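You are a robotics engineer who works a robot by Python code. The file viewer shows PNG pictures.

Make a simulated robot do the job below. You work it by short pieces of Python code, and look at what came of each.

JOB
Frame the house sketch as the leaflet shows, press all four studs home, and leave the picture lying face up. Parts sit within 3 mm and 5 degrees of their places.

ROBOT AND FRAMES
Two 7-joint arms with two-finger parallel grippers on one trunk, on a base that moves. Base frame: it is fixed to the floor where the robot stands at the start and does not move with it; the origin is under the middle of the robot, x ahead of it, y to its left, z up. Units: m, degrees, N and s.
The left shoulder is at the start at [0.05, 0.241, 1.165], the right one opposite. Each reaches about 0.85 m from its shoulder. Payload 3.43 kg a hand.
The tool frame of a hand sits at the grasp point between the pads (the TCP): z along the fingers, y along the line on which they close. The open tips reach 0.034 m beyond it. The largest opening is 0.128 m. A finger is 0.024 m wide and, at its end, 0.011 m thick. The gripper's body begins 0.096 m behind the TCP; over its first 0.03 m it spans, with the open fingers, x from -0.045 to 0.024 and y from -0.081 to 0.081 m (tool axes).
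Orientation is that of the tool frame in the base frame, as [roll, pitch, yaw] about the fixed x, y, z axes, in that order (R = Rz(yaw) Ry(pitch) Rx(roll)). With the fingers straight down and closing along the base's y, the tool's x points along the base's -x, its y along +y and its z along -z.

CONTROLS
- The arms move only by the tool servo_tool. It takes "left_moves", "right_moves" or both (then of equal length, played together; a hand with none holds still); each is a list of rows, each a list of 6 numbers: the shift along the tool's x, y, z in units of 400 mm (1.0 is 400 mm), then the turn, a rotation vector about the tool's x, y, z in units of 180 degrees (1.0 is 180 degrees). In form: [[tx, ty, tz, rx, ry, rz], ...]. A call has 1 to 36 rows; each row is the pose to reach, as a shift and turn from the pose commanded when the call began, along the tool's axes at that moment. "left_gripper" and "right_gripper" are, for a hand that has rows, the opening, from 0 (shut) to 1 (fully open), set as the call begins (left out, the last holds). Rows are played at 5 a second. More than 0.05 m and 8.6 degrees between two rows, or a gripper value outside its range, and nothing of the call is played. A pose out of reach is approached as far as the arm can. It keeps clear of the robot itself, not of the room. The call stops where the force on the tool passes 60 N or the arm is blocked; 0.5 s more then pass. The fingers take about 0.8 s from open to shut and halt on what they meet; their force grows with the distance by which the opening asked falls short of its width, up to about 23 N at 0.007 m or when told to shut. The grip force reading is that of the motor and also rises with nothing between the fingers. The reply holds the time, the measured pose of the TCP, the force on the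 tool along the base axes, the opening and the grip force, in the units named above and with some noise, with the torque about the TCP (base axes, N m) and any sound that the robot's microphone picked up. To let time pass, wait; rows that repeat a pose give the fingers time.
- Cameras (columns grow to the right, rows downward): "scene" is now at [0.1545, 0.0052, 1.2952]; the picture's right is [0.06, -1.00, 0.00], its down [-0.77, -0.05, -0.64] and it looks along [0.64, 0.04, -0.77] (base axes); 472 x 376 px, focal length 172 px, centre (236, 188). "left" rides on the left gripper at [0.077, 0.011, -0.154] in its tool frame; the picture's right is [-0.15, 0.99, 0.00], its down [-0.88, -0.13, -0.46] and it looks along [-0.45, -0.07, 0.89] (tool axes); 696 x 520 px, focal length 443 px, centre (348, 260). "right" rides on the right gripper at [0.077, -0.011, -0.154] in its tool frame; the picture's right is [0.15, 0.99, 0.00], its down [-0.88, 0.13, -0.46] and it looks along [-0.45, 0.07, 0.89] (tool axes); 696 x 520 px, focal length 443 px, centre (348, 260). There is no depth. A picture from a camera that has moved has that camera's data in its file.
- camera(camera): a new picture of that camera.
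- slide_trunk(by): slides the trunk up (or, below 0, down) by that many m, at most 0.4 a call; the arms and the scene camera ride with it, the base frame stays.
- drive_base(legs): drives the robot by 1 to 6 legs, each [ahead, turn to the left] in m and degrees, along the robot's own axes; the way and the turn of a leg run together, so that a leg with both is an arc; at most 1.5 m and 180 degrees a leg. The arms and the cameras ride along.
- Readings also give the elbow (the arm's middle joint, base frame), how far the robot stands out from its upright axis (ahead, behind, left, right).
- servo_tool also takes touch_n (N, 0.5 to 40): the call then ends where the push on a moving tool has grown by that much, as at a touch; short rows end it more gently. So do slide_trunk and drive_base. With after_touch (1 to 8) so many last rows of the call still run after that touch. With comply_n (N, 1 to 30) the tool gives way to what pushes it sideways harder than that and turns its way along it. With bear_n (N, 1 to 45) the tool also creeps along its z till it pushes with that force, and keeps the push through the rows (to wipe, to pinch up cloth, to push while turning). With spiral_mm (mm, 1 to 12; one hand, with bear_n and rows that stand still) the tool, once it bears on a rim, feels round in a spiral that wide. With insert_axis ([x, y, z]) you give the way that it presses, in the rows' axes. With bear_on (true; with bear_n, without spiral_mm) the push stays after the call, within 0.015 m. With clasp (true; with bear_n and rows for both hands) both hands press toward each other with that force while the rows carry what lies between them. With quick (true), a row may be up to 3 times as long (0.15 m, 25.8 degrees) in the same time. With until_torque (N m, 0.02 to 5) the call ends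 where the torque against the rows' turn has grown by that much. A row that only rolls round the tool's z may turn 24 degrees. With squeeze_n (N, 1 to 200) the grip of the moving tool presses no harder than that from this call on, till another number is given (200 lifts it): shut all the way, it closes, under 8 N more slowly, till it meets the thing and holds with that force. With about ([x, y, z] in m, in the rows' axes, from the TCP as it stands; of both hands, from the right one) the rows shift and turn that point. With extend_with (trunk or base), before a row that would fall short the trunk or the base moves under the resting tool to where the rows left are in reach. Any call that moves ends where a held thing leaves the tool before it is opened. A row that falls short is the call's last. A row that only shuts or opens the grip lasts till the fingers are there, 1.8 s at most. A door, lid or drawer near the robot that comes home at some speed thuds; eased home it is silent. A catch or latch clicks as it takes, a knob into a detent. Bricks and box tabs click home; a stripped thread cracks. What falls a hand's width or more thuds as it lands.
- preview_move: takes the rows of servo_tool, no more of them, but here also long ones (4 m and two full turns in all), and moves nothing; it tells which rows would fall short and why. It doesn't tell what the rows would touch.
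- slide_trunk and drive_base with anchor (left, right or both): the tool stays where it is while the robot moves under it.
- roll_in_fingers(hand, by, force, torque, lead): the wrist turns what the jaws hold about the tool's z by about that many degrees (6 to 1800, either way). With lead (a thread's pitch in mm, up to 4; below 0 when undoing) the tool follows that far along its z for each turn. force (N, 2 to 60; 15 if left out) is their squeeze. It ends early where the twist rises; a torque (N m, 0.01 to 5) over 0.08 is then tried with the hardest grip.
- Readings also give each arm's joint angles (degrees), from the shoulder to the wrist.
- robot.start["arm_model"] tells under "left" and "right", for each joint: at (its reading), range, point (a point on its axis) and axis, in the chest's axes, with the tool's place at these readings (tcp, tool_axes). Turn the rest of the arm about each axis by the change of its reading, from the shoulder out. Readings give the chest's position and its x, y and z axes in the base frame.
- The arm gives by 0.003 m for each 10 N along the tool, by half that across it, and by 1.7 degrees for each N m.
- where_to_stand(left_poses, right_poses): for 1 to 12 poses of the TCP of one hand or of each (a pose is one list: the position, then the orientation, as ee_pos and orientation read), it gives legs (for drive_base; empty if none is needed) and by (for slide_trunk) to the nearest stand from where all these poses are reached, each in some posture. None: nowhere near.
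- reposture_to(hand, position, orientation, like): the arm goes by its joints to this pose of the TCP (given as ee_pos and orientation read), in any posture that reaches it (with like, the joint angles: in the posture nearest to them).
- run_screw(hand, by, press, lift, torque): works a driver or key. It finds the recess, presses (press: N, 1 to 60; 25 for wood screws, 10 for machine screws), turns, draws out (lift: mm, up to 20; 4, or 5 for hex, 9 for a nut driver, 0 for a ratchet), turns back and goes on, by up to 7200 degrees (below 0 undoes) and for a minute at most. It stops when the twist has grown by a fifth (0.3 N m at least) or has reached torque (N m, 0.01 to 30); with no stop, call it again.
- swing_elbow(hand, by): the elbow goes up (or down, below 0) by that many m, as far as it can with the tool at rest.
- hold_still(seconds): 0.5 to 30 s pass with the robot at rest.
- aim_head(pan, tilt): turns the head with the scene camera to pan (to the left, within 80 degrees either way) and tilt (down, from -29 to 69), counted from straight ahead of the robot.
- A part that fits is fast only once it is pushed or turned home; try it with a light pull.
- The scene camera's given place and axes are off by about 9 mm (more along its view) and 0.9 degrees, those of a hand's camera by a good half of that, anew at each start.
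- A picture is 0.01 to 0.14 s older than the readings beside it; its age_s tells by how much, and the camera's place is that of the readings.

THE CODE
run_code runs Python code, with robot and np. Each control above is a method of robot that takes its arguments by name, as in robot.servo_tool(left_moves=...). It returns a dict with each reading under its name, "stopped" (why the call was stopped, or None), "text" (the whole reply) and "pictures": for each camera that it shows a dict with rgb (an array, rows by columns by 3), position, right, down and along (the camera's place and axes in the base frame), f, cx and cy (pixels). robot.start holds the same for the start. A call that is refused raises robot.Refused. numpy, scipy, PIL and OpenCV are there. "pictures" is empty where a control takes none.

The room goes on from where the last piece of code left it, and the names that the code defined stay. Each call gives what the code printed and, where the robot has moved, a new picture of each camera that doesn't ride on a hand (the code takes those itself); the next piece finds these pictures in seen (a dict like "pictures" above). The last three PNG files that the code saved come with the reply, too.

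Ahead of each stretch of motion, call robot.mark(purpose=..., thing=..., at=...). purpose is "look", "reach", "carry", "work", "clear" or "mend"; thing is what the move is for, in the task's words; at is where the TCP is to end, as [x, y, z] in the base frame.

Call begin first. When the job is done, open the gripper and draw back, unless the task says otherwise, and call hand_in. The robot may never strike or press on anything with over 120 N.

Request:
begin()

```text
The code runs in /workdir/runs/start0.
t: 0.0
left_ee_pos: [0.3214, 0.187, 1.0569]
left_orientation: [-179.9, -0.1, -179.9]
left_wrist_force: [0.4, -0.9, 0.1]
left_ft_torque: [-0.02, 0.0, 0.01]
left_finger_gap: 0.1278
left_grasp_force: 0.0
left_joint angles: [109.4, 51.9, -83.6, 127.5, 113.0, -99.4, 78.4]
left_elbow: [0.2442, 0.4727, 1.2377]
right_ee_pos: [0.4168, -0.141, 1.0736]
right_orientation: [179.9, -0.1, 179.9]
right_wrist_force: [-0.7, -0.9, -0.3]
right_ft_torque: [-0.03, -0.01, 0.01]
right_finger_gap: 0.1281
right_grasp_force: 0.1
right_joint angles: [101.3, 35.9, -77.2, 104.0, -75.9, 106.2, -108.6]
right_elbow: [0.3079, -0.4069, 1.2226]
trunk travel left (down, up): [-0.336, 0.065]
robot x, y, heading: [-0.0009, -0.0031, 0.2]
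stands out: [0.462, 0.28, 0.534, 0.471]
chest position: [0.0003, -0.0, 1.1648]
chest axes: [[1.0, 0.0, 0.0], [0.0, 1.0, 0.0], [0.0, 0.0, 1.0]]
head pan, tilt: [3.5, 50.5]
at 0 s; pictures: scene
```

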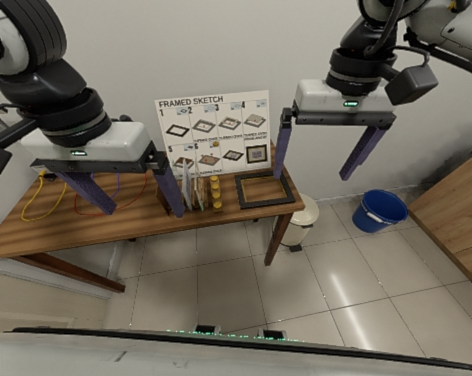

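```python
from PIL import Image
import os
print(robot.start.keys())
def save(p,name,scale=1,crop=None):
    im=Image.fromarray(p['rgb'])
    if crop: im=im.crop(crop)
    if scale!=1: im=im.resize((int(im.width*scale),int(im.height*scale)),Image.LANCZOS)
    im.save(name)
P={}
for c in ['scene','left','right']:
    r=robot.camera(camera=c)
    p=r['pictures'][c]; P[c]=p
    print(c,{k:v for k,v in p.items() if k!='rgb'})
save(P['scene'],'s.png',5,(130,70,330,240))
save(P['left'],'l.png',1.5);save(P['right'],'r.png',1.5)
print(robot.start['arm_model'])
print(r['text'])
```

```text
dict_keys(['stopped', 'text', 't', 'left_ee_pos', 'left_orientation', 'left_wrist_force', 'left_ft_torque', 'left_finger_gap', 'left_grasp_force', 'left_joint angles', 'left_elbow', 'right_ee_pos', 'right_orientation', 'right_wrist_force', 'right_ft_torque', 'right_finger_gap', 'right_grasp_force', 'right_joint angles', 'right_elbow', 'trunk travel left (down, up)', 'robot x, y, heading', 'stands out', 'chest position', 'chest axes', 'head pan, tilt', 'pictures', 'arm_model'])
scene {'position': array([0.1545, 0.0052, 1.2952]), 'right': array([ 0.061 , -0.9981,  0.    ]), 'down': array([-0.7698, -0.047 , -0.6365]), 'along': array([ 0.6353,  0.0388, -0.7713]), 'f': 172.3, 'cx': 236.0, 'cy': 188.0, 'age_s': 0.053}
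left {'position': array([0.2456, 0.1993, 1.211 ]), 'right': array([ 0.1444,  0.9895, -0.0011]), 'down': array([ 0.8808, -0.128 ,  0.4557]), 'along': array([ 0.4508, -0.0668, -0.8901]), 'f': 443.4, 'cx': 348.0, 'cy': 260.0, 'age_s': 0.049}
right {'position': array([ 0.3406, -0.1523,  1.227 ]), 'right': array([-1.452e-01,  9.894e-01,  8.000e-04]), 'down': array([0.8802, 0.1288, 0.4568]), 'along': array([ 0.4519,  0.067 , -0.8895]), 'f': 443.4, 'cx': 348.0, 'cy': 260.0, 'age_s': 0.034}
{'left': {'at': [109.41, 51.86, -83.56, 127.53, 113.01, -99.4, 78.42], 'range': [[-66.0, 170.0], [-23.0, 147.0], [-147.0, 147.0], [2.0, 144.0], [-164.0, 164.0], [-115.0, 115.0], [-172.0, 172.0]], 'point': [[0.05, 0.1768, 0.0], [0.05, 0.2412, 0.0], [0.1042, 0.3143, 0.0191], [0.2446, 0.4727, 0.0709], [0.2816, 0.385, 0.0945], [0.3224, 0.1879, 0.1281], [0.3224, 0.1879, 0.0731]], 'axis': [[0.0, -1.0, 0.0], [-0.3324, 0.0, 0.9431], [-0.5825, -0.7865, -0.2053], [0.4134, -0.0692, -0.9079], [-0.2001, 0.9658, -0.1648], [-0.9792, -0.2029, 0.0002], [-0.0002, 0.0016, 1.0]], 'slides': [False, False, False, False, False, False, False], 'tcp': [0.3224, 0.1876, -0.1079], 'tool_axes': [[-1.0, -0.0021, -0.0002], [-0.0021, 1.0, -0.0016], [0.0002, -0.0016, -1.0]]}, 'right': {'at': [101.33, 35.86, -77.22, 104.05, -75.85, 106.25, -108.65], 'range': [[-66.0, 170.0], [-23.0, 147.0], [-147.0, 147.0], [2.0, 144.0], [-164.0, 164.0], [-115.0, 115.0], [-172.0, 172.0]], 'point': [[0.05, -0.1767, 0.0], [0.05, -0.2411, 0.0], [0.1239, -0.2956, 0.0148], [0.3067, -0.4069, 0.056], [0.3542, -0.3272, 0.0876], [0.4171, -0.1418, 0.1449], [0.4171, -0.1417, 0.0899]], 'axis': [[0.0, -1.0, 0.0], [0.1965, 0.0, -0.9805], [0.7947, -0.5857, 0.1593], [-0.3187, -0.1793, 0.9307], [0.3083, 0.9089, 0.2807], [-0.947, 0.3211, 0.0002], [0.0001, 0.0009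, -1.0]], 'slides': [False, False, False, False, False, False, False], 'tcp': [0.4171, -0.1415, -0.0911], 'tool_axes': [[-1.0, 0.0014, -0.0001], [0.0014, 1.0, 0.0009], [0.0001, 0.0009, -1.0]]}}
taken
at 0 s; pictures: s.png, l.png, r.png
```

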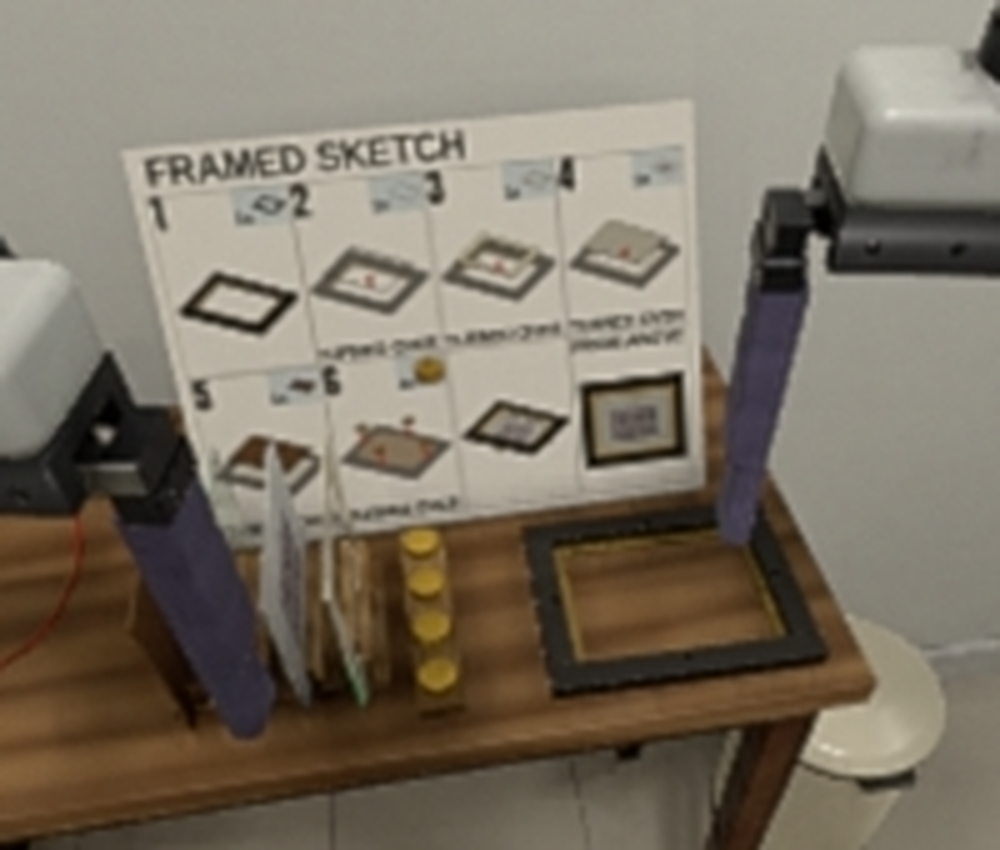

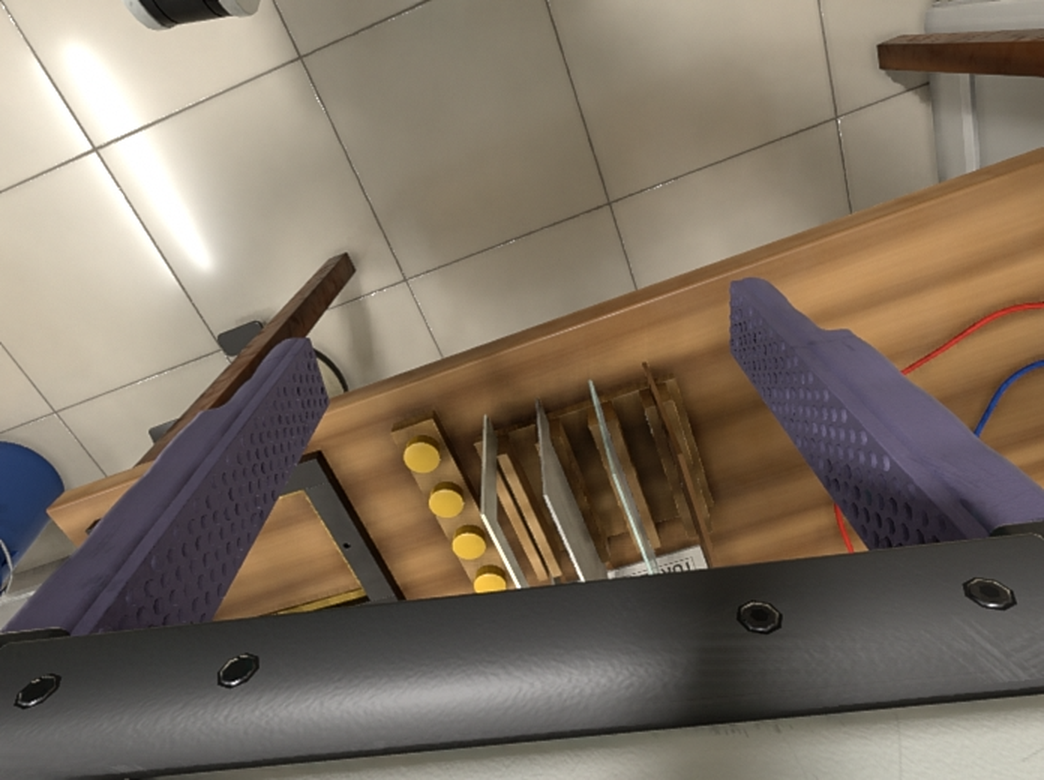

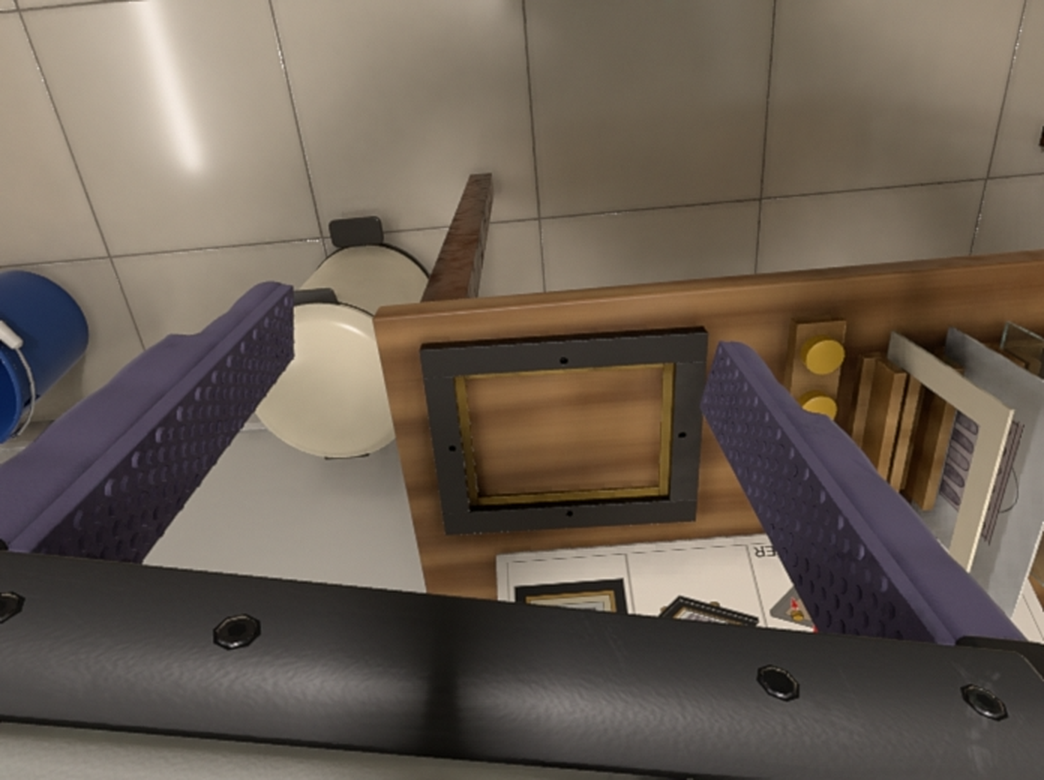

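```python
save(P['right'],'a.png',4,(260,190,500,380))
save(P['right'],'b.png',4,(500,190,696,440))
save(P['left'],'c.png',4,(240,220,500,410))
```

```text
at 0 s; pictures: a.png, b.png, c.png
```

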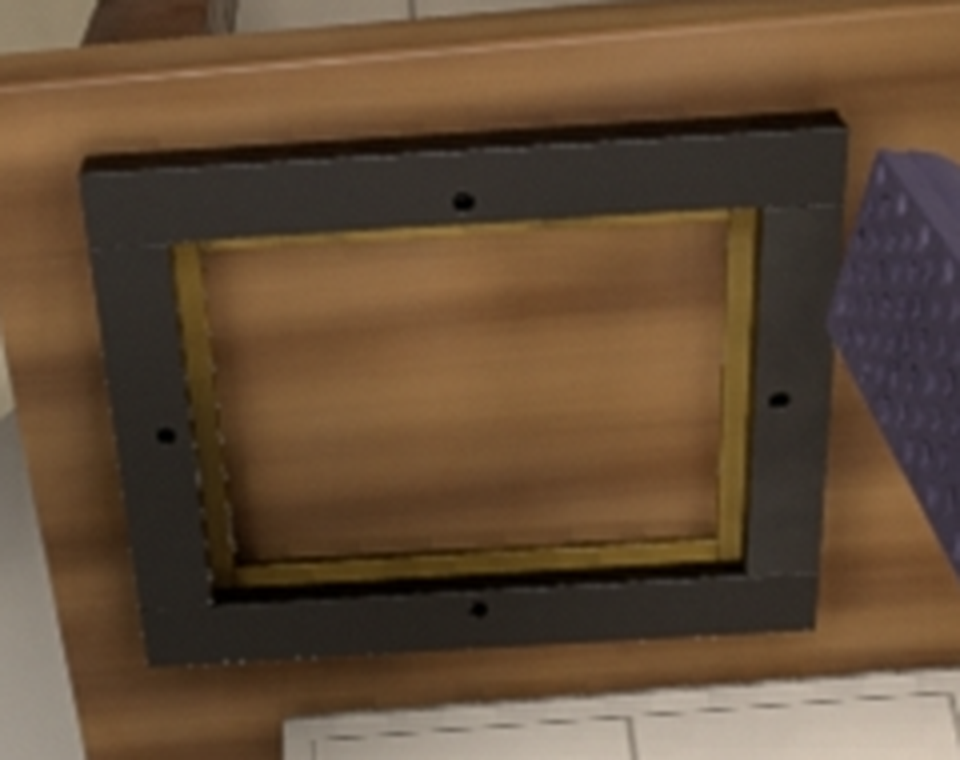

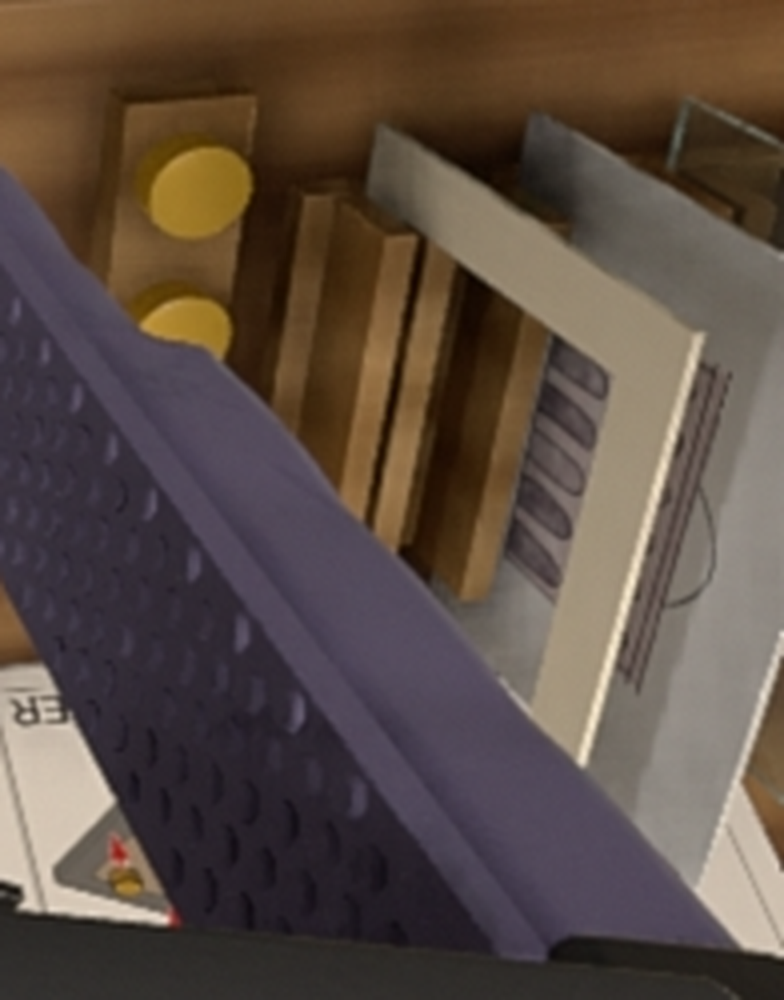

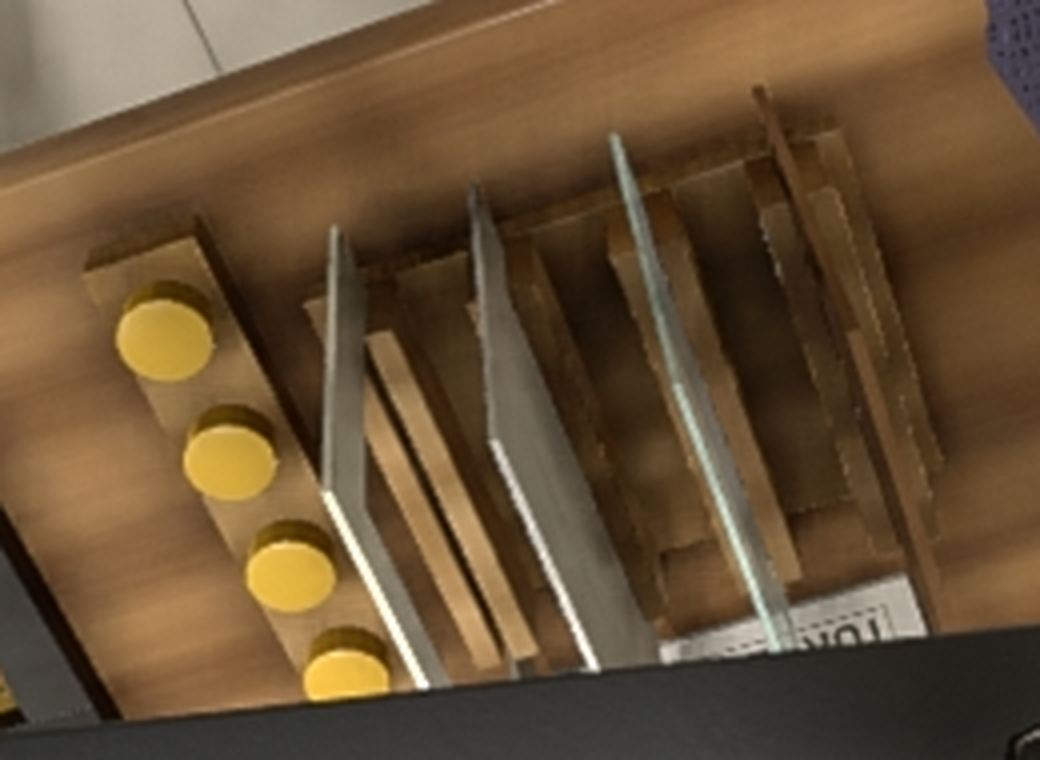

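```python
np.set_printoptions(precision=4,suppress=True,linewidth=160)
def ray(p,u,v):
    d=np.array(p['along'])+np.array(p['right'])*(u-p['cx'])/p['f']+np.array(p['down'])*(v-p['cy'])/p['f']
    return np.array(p['position']),d/np.linalg.norm(d)
def tri(*obs):
    A=np.zeros((3,3));b=np.zeros(3);R=[]
    for p,u,v in obs:
        o,d=ray(p,u,v);M=np.eye(3)-np.outer(d,d);A+=M;b+=M@o;R.append((o,M))
    x=np.linalg.solve(A,b)
    return x,np.array([np.linalg.norm(M@(x-o)) for o,M in R])
def onz(p,u,v,z):
    o,d=ray(p,u,v);return o+d*(z-o[2])/d[2]
def proj(p,X):
    d=np.array(X)-p['position'];w=d@p['along']
    return np.array([p['cx']+p['f']*(d@p['right'])/w,p['cy']+p['f']*(d@p['down'])/w]).T
L,R_,S=P['left'],P['right'],P['scene']
print('stud1',tri((R_,550,238),(L,281.25,305)),tri((R_,550,238),(L,281.25,305),(S,217.4,205)))
print('mat top near',tri((R_,674.5,273.75),(L,322,343)))
print('mat bot near',tri((R_,595,221.25),(L,324,277)))
print('sketch bot near',tri((R_,500+535/4,190+113/4),(L,240+474/4,220+185/4)))
print('glass bot near',tri((R_,500+686/4,190+98/4),(L,240+615/4,220+135/4)))
fr=[(260+82/4,190+175/4),(260+847/4,190+128/4),(260+815/4,190+628/4),(260+150/4,190+665/4)]
fs=[(130+828/5,70+652/5),(130+553/5,70+688/5),(130+524/5,70+527/5),(130+757/5,70+503/5)]
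for a,b in zip(fr,fs): print(tri((R_,*a),(S,*b)))
print('hole left',tri((R_,260+779/4,190+400/4),(L,347/1.5,545/1.5)))
print('frame near left',tri((R_,*fr[1]),(L,316/1.5,459/1.5)))
print('table corner',tri((R_,376/1.5,320/1.5),(L,48/1.5,512/1.5)))
```

```text
stud1 (array([0.5003, 0.0876, 0.7984]), array([0.001, 0.001])) (array([0.4981, 0.0894, 0.7928]), array([0.0051, 0.0048, 0.0091]))
mat top near (array([0.4777, 0.1426, 0.9041]), array([0.0004, 0.0004]))
mat bot near (array([0.4807, 0.1379, 0.7822]), array([0.0007, 0.0007]))
sketch bot near (array([0.4717, 0.1775, 0.7831]), array([0.0001, 0.0001]))
glass bot near (array([0.4625, 0.217 , 0.7816]), array([0.0002, 0.0002]))
(array([ 0.56  , -0.2016,  0.7465]), array([0.0022, 0.0022]))
(array([0.506 , 0.0117, 0.761 ]), array([0.0038, 0.0038]))
(array([0.6702, 0.0447, 0.7652]), array([0.0081, 0.0081]))
(array([ 0.7435, -0.1669,  0.7335]), array([0.0077, 0.0077]))
hole left (array([0.5813, 0.007 , 0.7889]), array([0.0022, 0.0022]))
frame near left (array([0.4982, 0.0046, 0.7864]), array([0.0017, 0.0017]))
table corner (array([ 0.5256, -0.232 ,  0.7745]), array([0.0036, 0.0036]))
at 0 s; pictures: none, as the robot has not moved
```

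```python
z=0.787
F=np.array([onz(R_,*a,z) for a in fr]);print(F)
for i in range(4):
    d=F[(i+1)%4]-F[i];print(np.linalg.norm(d),np.degrees(np.arctan2(d[1],d[0])))
fi=[(172,243),(758,207),(746,573),(213,605)]
G=np.array([onz(R_,260+a/4,190+b/4,z) for a,b in fi]);print(G)
for i in range(4):
    d=G[(i+1)%4]-G[i];print(np.linalg.norm(d),np.degrees(np.arctan2(d[1],d[0])))
H=np.array([onz(R_,260+a/4,190+b/4,z) for a,b in [(463,202),(779,400),(479,609),(166,436)]]);print(H, H.mean(0))
print('leaflet br',tri((R_,260+283/4,190+720/4),(S,130+703/5,70+488/5)),onz(R_,260+283/4,190+720/4,0.775),onz(S,130+703/5,70+488/5,0.775))
print('leaflet bl',onz(L,240+905/4,220+575/4,0.775))
for u,v in [(165,340),(230,460),(290,575),(345,680)]: print('stud',onz(L,240+u/4,220+v/4,0.7984))
for u,v in [(328,492),(494,440),(678,385),(853,333)]: print('tops',onz(L,240+u/4,220+v/4,0.904))
# average several scene pictures for a cleaner leaflet
ims=[robot.camera(camera='scene')['pictures']['scene']['rgb'].astype(float) for i in range(12)]
A=np.mean(ims,0)
Image.fromarray(A.astype(np.uint8)).crop((150,85,280,185)).resize((1300,1000),Image.BICUBIC).save('a.png')
```

```text
[[ 0.5431 -0.1961  0.787 ]
 [ 0.4998  0.0051  0.787 ]
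 [ 0.6634  0.0406  0.787 ]
 [ 0.7077 -0.1622  0.787 ]]
0.20579177641660326 102.1462951750499
0.16741905800872706 12.241984911707782
0.2075371448639454 -77.67606395273485
0.1680686584462242 -168.35305954826907
[[ 0.56   -0.17    0.787 ]
 [ 0.5259 -0.0127  0.787 ]
 [ 0.6461  0.0143  0.787 ]
 [ 0.6816 -0.1452  0.787 ]]
0.16094605172467677 102.2236465269157
0.1231699284053143 12.625577366796902
0.16333320148615796 -77.4362436938886
0.12414575225702014 -168.47799262409976
[[ 0.5361 -0.0927  0.787 ]
 [ 0.5848  0.0086  0.787 ]
 [ 0.6713 -0.0639  0.787 ]
 [ 0.6227 -0.1655  0.787 ]] [ 0.6037 -0.0784  0.787 ]
leaflet br (array([ 0.7582, -0.1178,  0.7364]), array([0.008, 0.008])) [ 0.7342 -0.1171  0.775 ] [ 0.7067 -0.1115  0.775 ]
leaflet bl [0.6324 0.2923 0.775 ]
stud [0.4991 0.0874 0.7984]
stud [0.5417 0.0972 0.7984]
stud [0.5855 0.1066 0.7984]
stud [0.6285 0.1159 0.7984]
tops [0.4772 0.1425 0.904 ]
tops [0.4688 0.1796 0.904 ]
tops [0.4604 0.2193 0.904 ]
tops [0.4528 0.2558 0.904 ]
at 0 s; pictures: a.png
```

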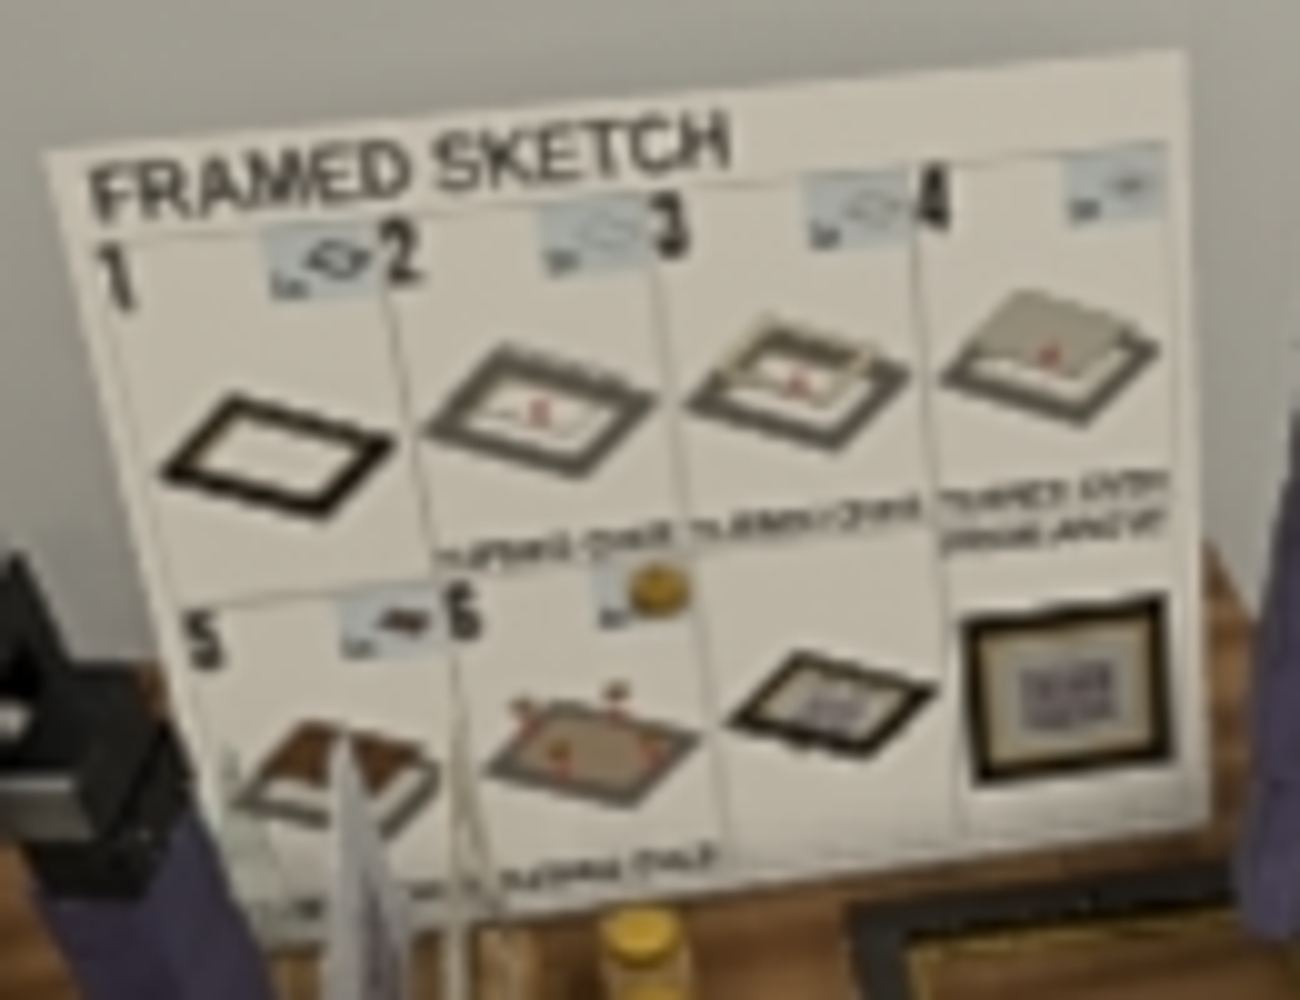

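```python
from scipy.spatial.transform import Rotation as Rot, Slerp
from scipy.interpolate import PchipInterpolator
import cv2, pickle
def eul(o): return Rot.from_euler('xyz',o,degrees=True).as_matrix()
def toeul(R): return Rot.from_matrix(R).as_euler('xyz',degrees=True)
def rot(ax,deg): 
    ax=np.array(ax,float);return Rot.from_rotvec(ax/np.linalg.norm(ax)*np.radians(deg)).as_matrix()
Z=np.array([0,0,1.])
YAW=12.2
U=np.array([np.cos(np.radians(YAW)),np.sin(np.radians(YAW)),0]);V=np.cross(Z,U)
C=np.array([0.6037,-0.0784,0])
def T(u,v,z): return C+u*U+v*V+z*Z
def iT(p): p=np.array(p)-C; return np.array([p@U,p@V,p@Z]).T
DOWN=np.diag([-1.,1,-1])
def down(yaw): return rot(Z,yaw)@DOWN
last=robot.start
cmd={h:(np.array(last[h+'_ee_pos']),eul(last[h+'_orientation'])) for h in('left','right')}
def rows_of(h,poses):
    p0,R0=cmd[h]
    return [list(map(float,np.r_[R0.T@(p-p0)/0.4,Rot.from_matrix(R0.T@R).as_rotvec()/np.pi])) for p,R in poses]
# leaflet top
for (u,v),vv in [((154.4,100),0.356)]:
    o,d=ray(S,u,v);t=(vv-iT(o)[1])/(d@V);print('leaf top left',iT(o+t*d))
print(iT([0.6324,0.2923,0.775]),iT([0.7342,-0.1171,0.775]))
print('table corner',iT(onz(R_,376/1.5,320/1.5,0.775)),iT(onz(R_,1040/1.5,259/1.5,0.775)),iT(onz(L,240,220+192/4,0.775)),iT(onz(L,1040/1.5,168/1.5,0.775)))
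for q in [[0.4772,0.1425,0.904],[0.4688,0.1796,0.904],[0.4604,0.2193,0.904],[0.4528,0.2558,0.904],[0.4991,0.0874,0.7984],[0.6285,0.1159,0.7984]]: print(iT(q))
def camof(h,p,R):
    s=1 if h=='left' else -1
    c=P[h];R0=eul(robot.start[h+'_orientation']);p0=np.array(robot.start[h+'_ee_pos'])
    M=R@R0.T
    return dict(position=p+M@(c['position']-p0),right=M@c['right'],down=M@c['down'],along=M@c['along'],f=c['f'],cx=c['cx'],cy=c['cy'])
def lean(phi): return rot(V,-(90-phi))@down(YAW-90)
print(lean(45))
pl=[(T(0.003,0.321,0.98),down(YAW)),(T(0.003,0.321,0.92),down(YAW)),(T(0.003,0.321,1.06),down(YAW)),(T(-0.03,0.15,1.05),rot(V,-20)@down(YAW-50)),(T(-0.04,0,0.92),lean(45)),(T(-0.04,0,0.88),lean(45)),(T(-0.08,0,0.83),lean(45))]
print(robot.preview_move(left_moves=rows_of('left',pl))['text'])
```

```text
leaf top left [0.205  0.356  1.0388]
[0.1064 0.3563 0.775 ] [ 0.1194 -0.0654  0.775 ]
table corner [-0.1052 -0.1336  0.775 ] [-0.1188  0.3338  0.775 ] [-0.1152  0.1521  0.775 ] [-0.1154  0.6283  0.775 ]
[-0.077   0.2426  0.904 ]
[-0.0773  0.2807  0.904 ]
[-0.0772  0.3213  0.904 ]
[-0.0769  0.3585  0.904 ]
[-0.0672  0.1842  0.7984]
[0.0653 0.1847 0.7984]
[[-0.2113  0.6911  0.6911]
 [ 0.9774  0.1494  0.1494]
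 [-0.      0.7071 -0.7071]]
left hand would fall short: row 5, 6, 7 (row 5: the arm would meet the other arm; short by 0.121 m and 29.0 degrees; another posture of the arm reaches the last pose; with extend_with the robot looks for a place from which the rows are in reach)
at 0 s; pictures: scene
```

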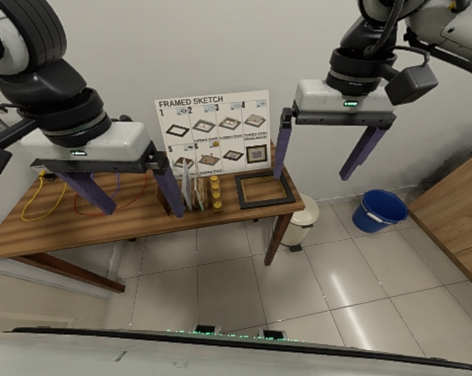

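```python
def rpose(cam,az,tilt):
    R=rot(Z,YAW+az)@rot([0,1,0],-tilt)@DOWN
    return T(*cam)-R@np.array([0.077,-0.011,-0.154]),R
def poly(im,c,pts,col=(255,0,0),closed=True,s=1,off=(0,0)):
    q=(proj(c,np.array(pts))-np.array(off))*s-0.5
    cv2.polylines(im,[np.round(q*16).astype(np.int32)],closed,col,1,cv2.LINE_AA,4)
out=[]
for cam,az,tilt in [((-0.2,-0.30,1.10),45,36),((-0.22,-0.28,1.10),40,38)]:
    p,R=rpose(cam,az,tilt);c=camof('right',p,R)
    im=P['right']['rgb'].copy()
    poly(im,c,[T(.11,.356,.775),T(.115,-.065,.775),T(.21,-.065,1.04),T(.205,.356,1.04)])
    poly(im,c,[T(.084,.103,.787),T(.084,-.103,.787),T(-.084,-.103,.787),T(-.084,.103,.787)],(0,255,0))
    poly(im,c,[T(.083,.24,.782),T(.083,.24,.904),T(-.077,.24,.904),T(-.077,.24,.782)],(0,0,255))
    out.append(im);print(iT(p),p,iT(p+R@[0,0.075,0.034]),robot.preview_move(right_moves=rows_of('right',[(p,R)]))['text'])
Image.fromarray(np.hstack(out)).save('a.png')
```

```text
[-0.0997 -0.1842  1.0207] [ 0.5451 -0.2795  1.0207] [-0.1386 -0.117   0.9932] right hand would fall short: row 1 (row 1: joint 7 at its end (1 is at the shoulder); short by 0.063 m and 22.0 degrees; another posture of the arm reaches the last pose; with extend_with the robot looks for a place from which the rows are in reach)
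[-0.108  -0.1716  1.0261] [ 0.5344 -0.269   1.0261] [-0.1401 -0.1007  0.9993] right hand would fall short: row 1 (row 1: joint 7 at its end (1 is at the shoulder); short by 0.047 m and 16.0 degrees; another posture of the arm reaches the last pose; with extend_with the robot looks for a place from which the rows are in reach)
at 0 s; pictures: scene, a.png
```

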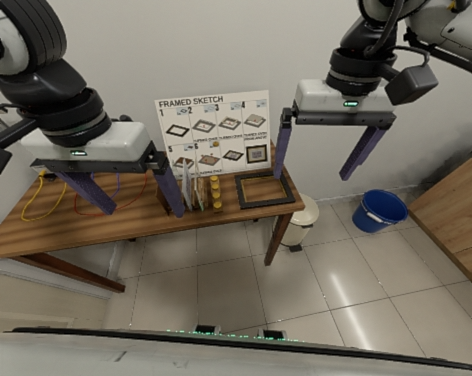

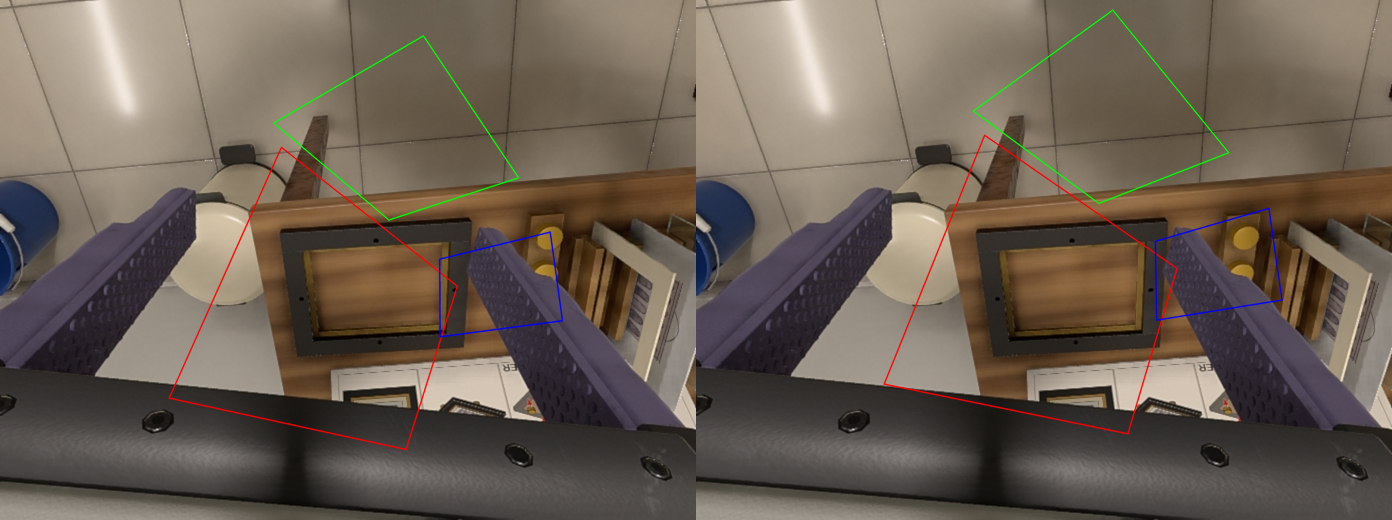

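```python
AM=robot.start['arm_model']
def fk(h,q,chest=None):
    m=AM[h];R=np.eye(3);t=np.zeros(3);pts=[];axs=[]
    ch=np.array(last['chest position']) if chest is None else np.array(chest)
    for i in range(7):
        a=np.array(m['axis'][i]);p=np.array(m['point'][i])
        pts.append(R@p+t+ch);axs.append(R@a)
        Ri=rot(a,q[i]-m['at'][i]);t=t+R@(p-Ri@p);R=R@Ri
    return R@np.array(m['tcp'])+t+ch,R@np.array(m['tool_axes']).T,np.array(pts),np.array(axs)
def ik(h,q,p,R,chest=None):
    q=np.array(q,float);lim=np.array(AM[h]['range'])
    for k in range(300):
        p1,R1,pts,axs=fk(h,q,chest)
        e=np.r_[p-p1,0.3*Rot.from_matrix(R@R1.T).as_rotvec()]
        n=np.linalg.norm(e)
        if n<2e-4: break
        J=np.vstack([np.cross(axs,p1-pts).T,0.3*axs.T])
        dq=J.T@np.linalg.solve(J@J.T+1e-5*np.eye(6),e*min(1,0.01/n))
        q=np.clip(q+np.degrees(dq),lim[:,0],lim[:,1])
    return q,n
def rlook(cam,tgt,roll,px=(320,210)):
    d=T(*tgt)-T(*cam);d/=np.linalg.norm(d)
    c=camof('right',np.zeros(3),down(roll));_,d0=ray(c,*px)
    ax=np.cross(d0,d);R=rot(ax,np.degrees(np.arccos(d0@d)))@down(roll)
    return T(*cam)-R@np.array([0.077,-0.011,-0.154]),R
out=[]
for cam,roll in [((-0.2,-0.28,1.08),25),((-0.21,-0.28,1.08),35)]:
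    p,R=rlook(cam,(0.16,0.12,0.91),roll,(335,275));c=camof('right',p,R)
    im=P['right']['rgb'].copy()
    poly(im,c,[T(.11,.356,.775),T(.115,-.065,.775),T(.21,-.065,1.04),T(.205,.356,1.04)])
    poly(im,c,[T(.084,.103,.787),T(.084,-.103,.787),T(-.084,-.103,.787),T(-.084,.103,.787)],(0,255,0))
    poly(im,c,[T(.083,.24,.782),T(.083,.24,.904),T(-.077,.24,.904),T(-.077,.24,.782)],(0,0,255))
    out.append(im);print(iT(p),p,toeul(R),iT(p+R@[0,0.075,0.034]),robot.preview_move(right_moves=rows_of('right',[(p,R)]*7),left_moves=rows_of('left',pl))['text'])
    print(ik('right',last['right_joint angles'],p,R))
Image.fromarray(np.hstack(out)).save('a.png')
q=last['left_joint angles']
for a in pl:
    q,n=ik('left',q,*a);print(q.round(),round(n,4),fk('left',q)[2][3])
```

```text
[-0.0962 -0.1546  1.0229] [ 0.5423 -0.2498  1.0229] [ 150.7012   36.8015 -148.8535] [-0.1269 -0.0783  1.0285] right hand would fall short: row 1, 2, 3, 4, 5, 6, 7 (row 1: joint 7 at its end (1 is at the shoulder); short by 0.042 m and 15.0 degrees; another posture of the arm reaches the last pose; with extend_with the robot looks for a place from which the rows are in reach)
(array([  53.9912,   48.4304,  -27.5327,   84.484 ,  -82.0107,   90.3214, -172.    ]), np.float64(0.12435100979725972))
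[-0.104  -0.1565  1.0227] [ 0.5351 -0.2534  1.0227] [ 158.8778   40.0729 -142.286 ] [-0.1367 -0.081   1.0191] right hand would fall short: row 1, 2, 3, 4, 5, 6, 7 (row 1: joint 7 at its end (1 is at the shoulder); short by 0.043 m and 16.0 degrees; another posture of the arm reaches the last pose; with extend_with the robot looks for a place from which the rows are in reach)
(array([  53.1764,   53.7203,  -30.6114,   90.7889,  -81.2877,   84.4069, -172.    ]), np.float64(0.14080988780493334))
[ 98.  39. -93.  81.  95. -93.  54.] 0.0 [0.302  0.4203 1.1975]
[ 92.  39. -95.  81.  92. -87.  54.] 0.0001 [0.3029 0.4218 1.1722]
[ 105.   37.  -90.   76.  100. -102.   52.] 0.0001 [0.3022 0.4101 1.2319]
[106.  18. -92.  87.  85. -91.  31.] 0.0001 [0.3402 0.3177 1.246 ]
[  96.  -13. -113.   74.   58.  -79.   19.] 0.0 [0.3475 0.1548 1.1907]
[  92.  -14. -116.   71.   55.  -76.   21.] 0.0002 [0.3466 0.1481 1.167 ]
[  87.  -17. -120.   73.   51.  -78.   28.] 0.0 [0.3405 0.1335 1.1388]
at 0 s; pictures: scene, a.png
```

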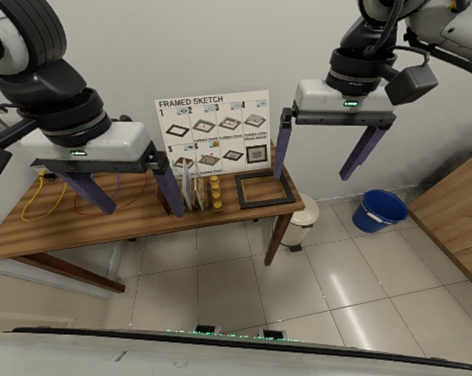

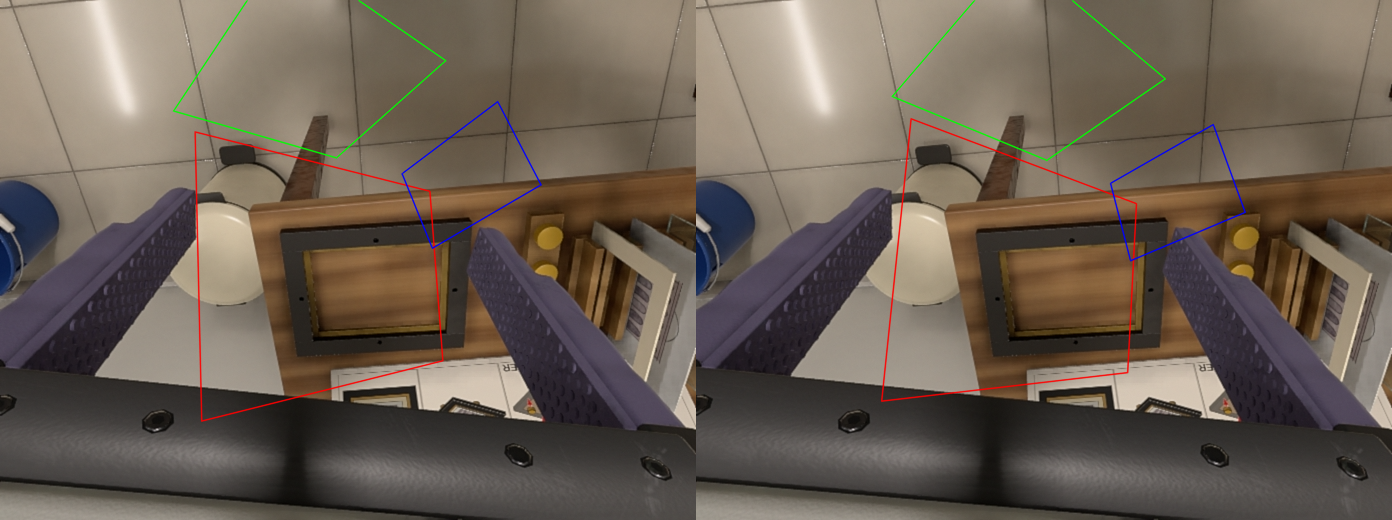

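```python
out=[]
for cam,roll in [((-0.2,-0.28,1.10),-5),((-0.17,-0.29,1.10),-15),((-0.18,-0.27,1.10),-30),((-0.14,-0.31,1.12),0)]:
    p,R=rlook(cam,(0.16,0.12,0.91),roll,(335,275));c=camof('right',p,R)
    im=P['right']['rgb'].copy()
    poly(im,c,[T(.11,.356,.775),T(.115,-.065,.775),T(.21,-.065,1.04),T(.205,.356,1.04)])
    poly(im,c,[T(.084,.103,.787),T(.084,-.103,.787),T(-.084,-.103,.787),T(-.084,.103,.787)],(0,255,0))
    poly(im,c,[T(.083,.24,.782),T(.083,.24,.904),T(-.077,.24,.904),T(-.077,.24,.782)],(0,0,255))
    out.append(im);print(iT(p),p,toeul(R),iT(p+R@[0,0.075,0.034]),robot.preview_move(right_moves=rows_of('right',[(p,R)]*7),left_moves=rows_of('left',pl))['text'])
    print(ik('right',last['right_joint angles'],p,R))
Image.fromarray(np.vstack([np.hstack(out[:2]),np.hstack(out[2:])])).save('a.png')
```

```text
[-0.0981 -0.1542  1.0404] [ 0.5404 -0.2499  1.0404] [ 132.346    22.0904 -165.3138] [-0.1136 -0.0792  1.0705] right hand would fall short: row 1, 2, 3, 4, 5, 6, 7 (row 1: joint 7 at its end (1 is at the shoulder); short by 0.016 m and 5.0 degrees; another posture of the arm reaches the last pose; with extend_with the robot looks for a place from which the rows are in reach)
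(array([  56.1809,   39.9811,  -19.1426,   72.8821,  -81.9788,  103.3393, -172.    ]), np.float64(0.04075208571075756))
[-0.0753 -0.1585  1.0408] [ 0.5636 -0.2492  1.0408] [ 125.4908   14.1204 -167.9757] [-0.0852 -0.0873  1.0808] right hand would fall short: row 1, 2, 3, 4, 5, 6, 7 (row 1: joint 7 at its end (1 is at the shoulder); short by 0.018 m and 6.0 degrees; another posture of the arm reaches the last pose; with extend_with the robot looks for a place from which the rows are in reach)
(array([  64.0449,   34.7603,  -22.5556,   55.3084,  -81.4442,  107.8965, -172.    ]), np.float64(0.04421004532008434))
[-0.08   -0.1421  1.0415] [ 0.5555 -0.2342  1.0415] [ 119.3707    5.3281 -175.1567] [-0.076  -0.0757  1.09  ] every row is in reach
(array([  68.2265,   44.9628,  -47.2595,   59.5924,  -56.7038,   93.8873, -172.    ]), np.float64(0.00019809054404576633))
[-0.0558 -0.1746  1.054 ] [ 0.586  -0.2609  1.054 ] [ 132.5433   18.8599 -158.9856] [-0.0778 -0.1013  1.0846] right hand would fall short: row 1, 2, 3, 4, 5, 6, 7 (row 1: joint 7 at its end (1 is at the shoulder); short by 0.047 m and 13.0 degrees; another posture of the arm reaches the last pose; with extend_with the robot looks for a place from which the rows are in reach)
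(array([  77.2782,   32.7171,  -35.9914,   40.132 ,  -81.6047,  109.5769, -172.    ]), np.float64(0.1274102507398324))
at 0 s; pictures: scene, a.png
```

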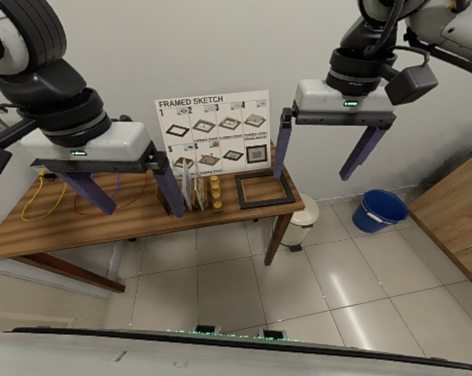

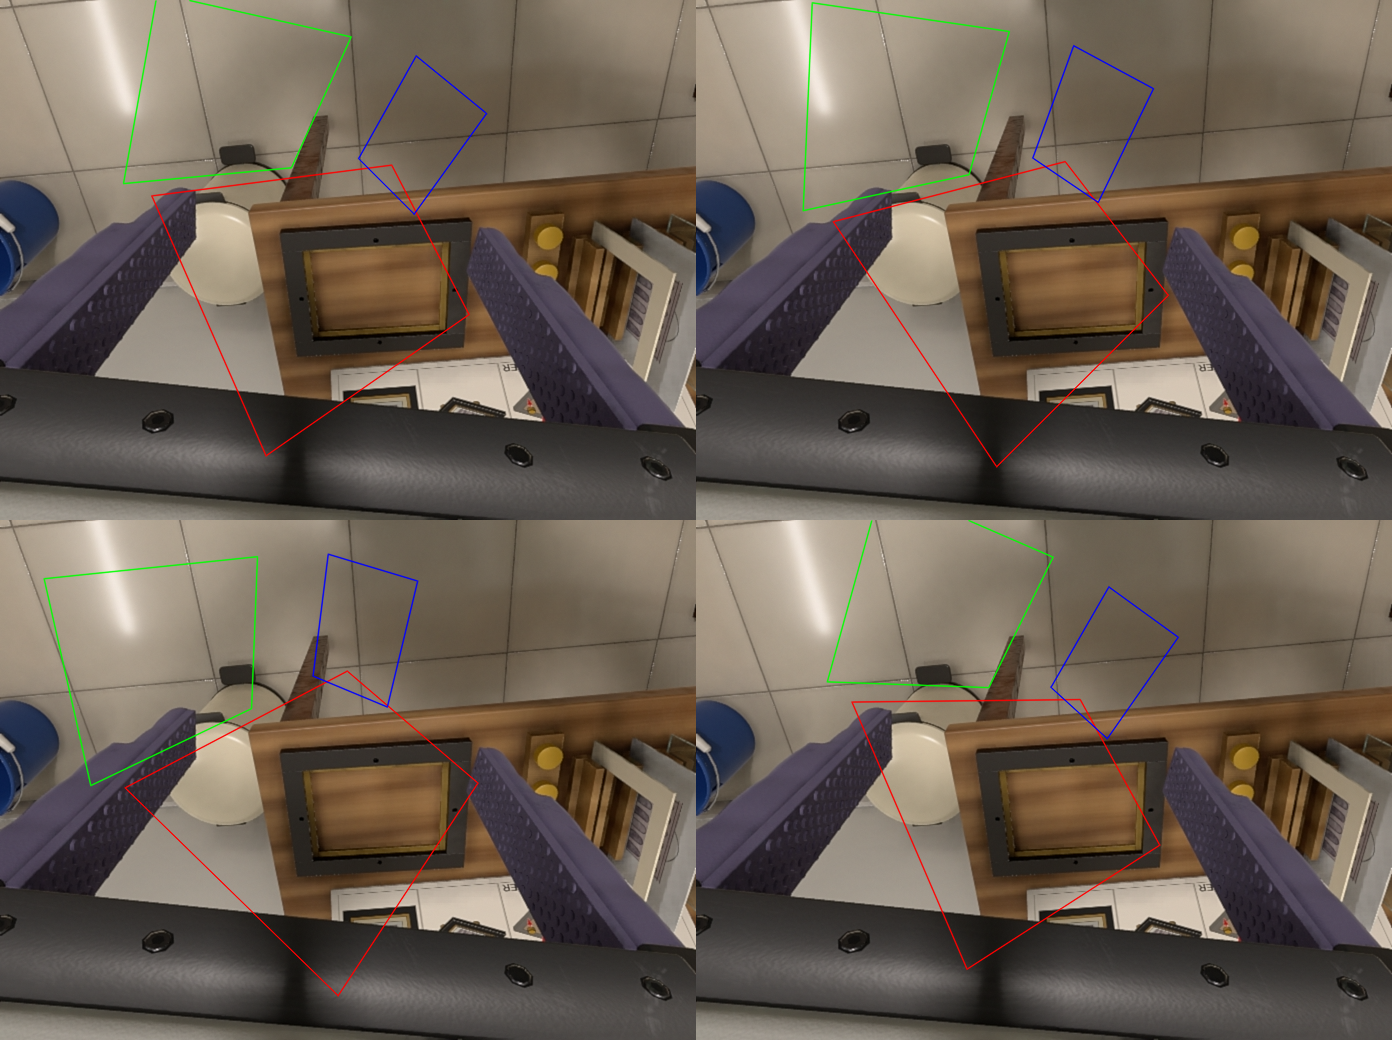

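```python
def path(h,wps,vmax=0.035,wmax=7.0,n=None,start=None):
    """smooth path through waypoints, eased at both ends"""
    W=[cmd[h] if start is None else start]+list(wps)
    R0=W[0][1]
    rv=np.array([Rot.from_matrix(R@R0.T).as_rotvec() for p,R in W]);ps=np.array([p for p,R in W])
    seg=[max(np.linalg.norm(W[i+1][0]-W[i][0])/vmax,np.degrees(Rot.from_matrix(W[i+1][1]@W[i][1].T).magnitude())/wmax,1e-3) for i in range(len(W)-1)]
    s=np.r_[0,np.cumsum(seg)]
    fp=PchipInterpolator(s,iT(ps));fr_=PchipInterpolator(s,rv)
    ss=np.linspace(0,s[-1],600);pp=fp(ss);RR=Rot.from_rotvec(fr_(ss))
    d=np.maximum(np.linalg.norm(np.diff(pp,axis=0),axis=1)/vmax,np.degrees((RR[1:]*RR[:-1].inv()).magnitude())/wmax)+1e-9
    a=np.r_[0,np.cumsum(d)]
    if n is None: n=int(np.ceil(a[-1]+1.4))
    w=np.ones(n)
    if n>=3: w[0]=0.45;w[-1]=0.35
    if n>=5: w[1]=0.85;w[-2]=0.75
    t=np.cumsum(w)/w.sum()*a[-1]
    st=np.interp(t,a,ss)
    return [(T(*fp(x)),Rot.from_rotvec(fr_(x)).as_matrix()@R0) for x in st]
def meas(h,r=None):
    r=r or last;return np.array(r[h+'_ee_pos']),eul(r[h+'_orientation'])
def show(h):
    p,R=meas(h)
    print(h,'T',iT(p),'err mm',((iT(p)-iT(cmd[h][0]))*1000).round(1),'deg',np.degrees(Rot.from_matrix(R@cmd[h][1].T).as_rotvec()).round(2),'F',last[h+'_wrist_force'],'tq',last[h+'_ft_torque'],'gap',last[h+'_finger_gap'],'gf',last[h+'_grasp_force'],'q',np.round(last[h+'_joint angles']))
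def play(left=None,right=None,**kw):
    global last
    a={}
    if left is not None: a['left_moves']=rows_of('left',left)
    if right is not None: a['right_moves']=rows_of('right',right)
    last=robot.servo_tool(**a,**kw)
    print('t',last['t'],'stopped:',last['stopped'])
    for l in last['text'].split('\n'):
        if not l.startswith(('t:','left_','right_','trunk','robot x','stands','chest','head')): print('  |',l)
    for h,ps in(('left',left),('right',right)):
        if ps is not None:
            cmd[h]=ps[-1];show(h)
            if last['stopped'] or 'bear_n' in kw or 'comply_n' in kw: cmd[h]=meas(h)
    return last
PIC={'L0':dict(P['left'],tool=meas('left',robot.start),hand='left'),'R0':dict(P['right'],tool=meas('right',robot.start),hand='right')}
def snap(c,name,n=4):
    ps=[robot.camera(camera=c)['pictures'][c] for i in range(n)]
    p=dict(ps[-1]);p['rgb']=np.mean([x['rgb'] for x in ps],0).round().astype(np.uint8)
    for k in('position','right','down','along'): p[k]=np.mean([x[k] for x in ps],0)
    if c!='scene': p['tool']=meas(c)
    p['hand']=c;PIC[name]=p;return p
def mark(pu,th,at): robot.mark(purpose=pu,thing=th,at=[round(float(x),4) for x in at])
park=rlook((-0.235,-0.285,1.11),(0.16,0.12,0.91),-22,(355,275))
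print(iT(park[0]),iT(park[0]+park[1]@[0,0.075,0.034]),ik('right',last['right_joint angles'],*park))
pr=path('right',[park]);plf=path('left',[(T(-0.02,0.321,1.0),down(YAW))],n=len(pr))
print(len(pr),robot.preview_move(right_moves=rows_of('right',pr+[park]*7),left_moves=rows_of('left',plf+pl))['text'])
```

```text
[-0.126  -0.1675  1.0462] [-0.1254 -0.0951  1.0855] (array([  62.4397,   57.174 ,  -43.107 ,   77.0046,  -58.2806,   89.2198, -172.    ]), np.float64(0.00019970098777630948))
10 every row is in reach
at 0 s; pictures: scene
```

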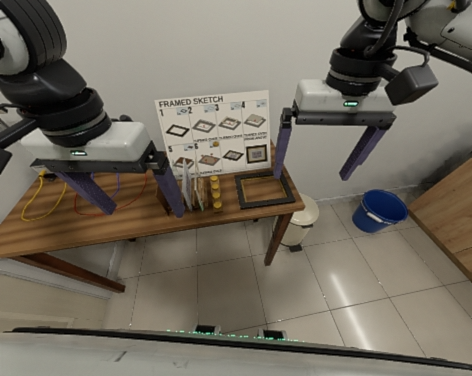

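```python
park=rlook((-0.235,-0.295,1.11),(0.16,0.12,0.91),-26,(360,272))
pr=path('right',[park]);plf=path('left',[(T(0.003,0.321,0.985),down(YAW))],n=len(pr))
t=robot.preview_move(right_moves=rows_of('right',pr+[park]*7),left_moves=rows_of('left',plf+pl))['text'];print(t)
if t.startswith('every'):
    mark('reach','glass pane',plf[-1][0])
    play(plf,pr,left_gripper=0.19)
    print(last['text'])
    save(snap('left','L1'),'l.png',2)
    p=snap('right','R1',8);Image.fromarray(p['rgb']).rotate(180).resize((1392,1040),Image.LANCZOS).save('r.png')
```

```text
every row is in reach
t 2.5 stopped: None
  | left joints allow a turn about the tool's z of: [220.0, -120.0]
  | right joints allow a turn about the tool's z of: [360.0, 0.0]
left T [0.0035 0.3209 0.9834] err mm [ 0.5 -0.1 -1.6] deg [-0.08 -0.12 -0.1 ] F [-0.2, 0.0, 0.2] tq [0.0, 0.0, 0.05] gap 0.024 gf 0.1 q [ 98.  39. -92.  80.  96. -94.  54.]
right T [-0.1265 -0.1786  1.045 ] err mm [-0.2 -1.4 -1.2] deg [ 0.14 -0.02  0.14] F [0.0, 0.4, -0.5] tq [0.02, 0.0, 0.03] gap 0.1281 gf 0.2 q [  65.   58.  -48.   73.  -54.   90. -173.]
t: 2.5
left_ee_pos: [0.5393, 0.236, 0.9834]
left_orientation: [-179.9, 0.1, -167.9]
left_wrist_force: [-0.2, 0.0, 0.2]
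left_ft_torque: [0.0, 0.0, 0.05]
left_finger_gap: 0.024
left_grasp_force: 0.1
left_joint angles: [97.8, 38.9, -92.2, 80.3, 95.5, -93.5, 53.7]
left_elbow: [0.3013, 0.4211, 1.1984]
right_ee_pos: [0.5178, -0.2797, 1.045]
right_orientation: [124.1, 9.5, -176.8]
right_wrist_force: [0.0, 0.4, -0.5]
right_ft_torque: [0.02, 0.0, 0.03]
right_finger_gap: 0.1281
right_grasp_force: 0.2
right_joint angles: [65.3, 58.2, -48.1, 73.2, -53.8, 89.5, -172.7]
right_elbow: [0.2175, -0.4942, 1.1023]
left joints allow a turn about the tool's z of: [220.0, -120.0]
right joints allow a turn about the tool's z of: [360.0, 0.0]
trunk travel left (down, up): [-0.336, 0.065]
robot x, y, heading: [-0.0009, -0.0031, 0.2]
stands out: [0.587, 0.28, 0.484, 0.564]
chest position: [0.0002, -0.0, 1.1647]
chest axes: [[1.0, 0.0, 0.0001], [0.0, 1.0, 0.0], [-0.0001, 0.0, 1.0]]
head pan, tilt: [3.5, 50.5]
at 2 s; pictures: scene, l.png, r.png
```

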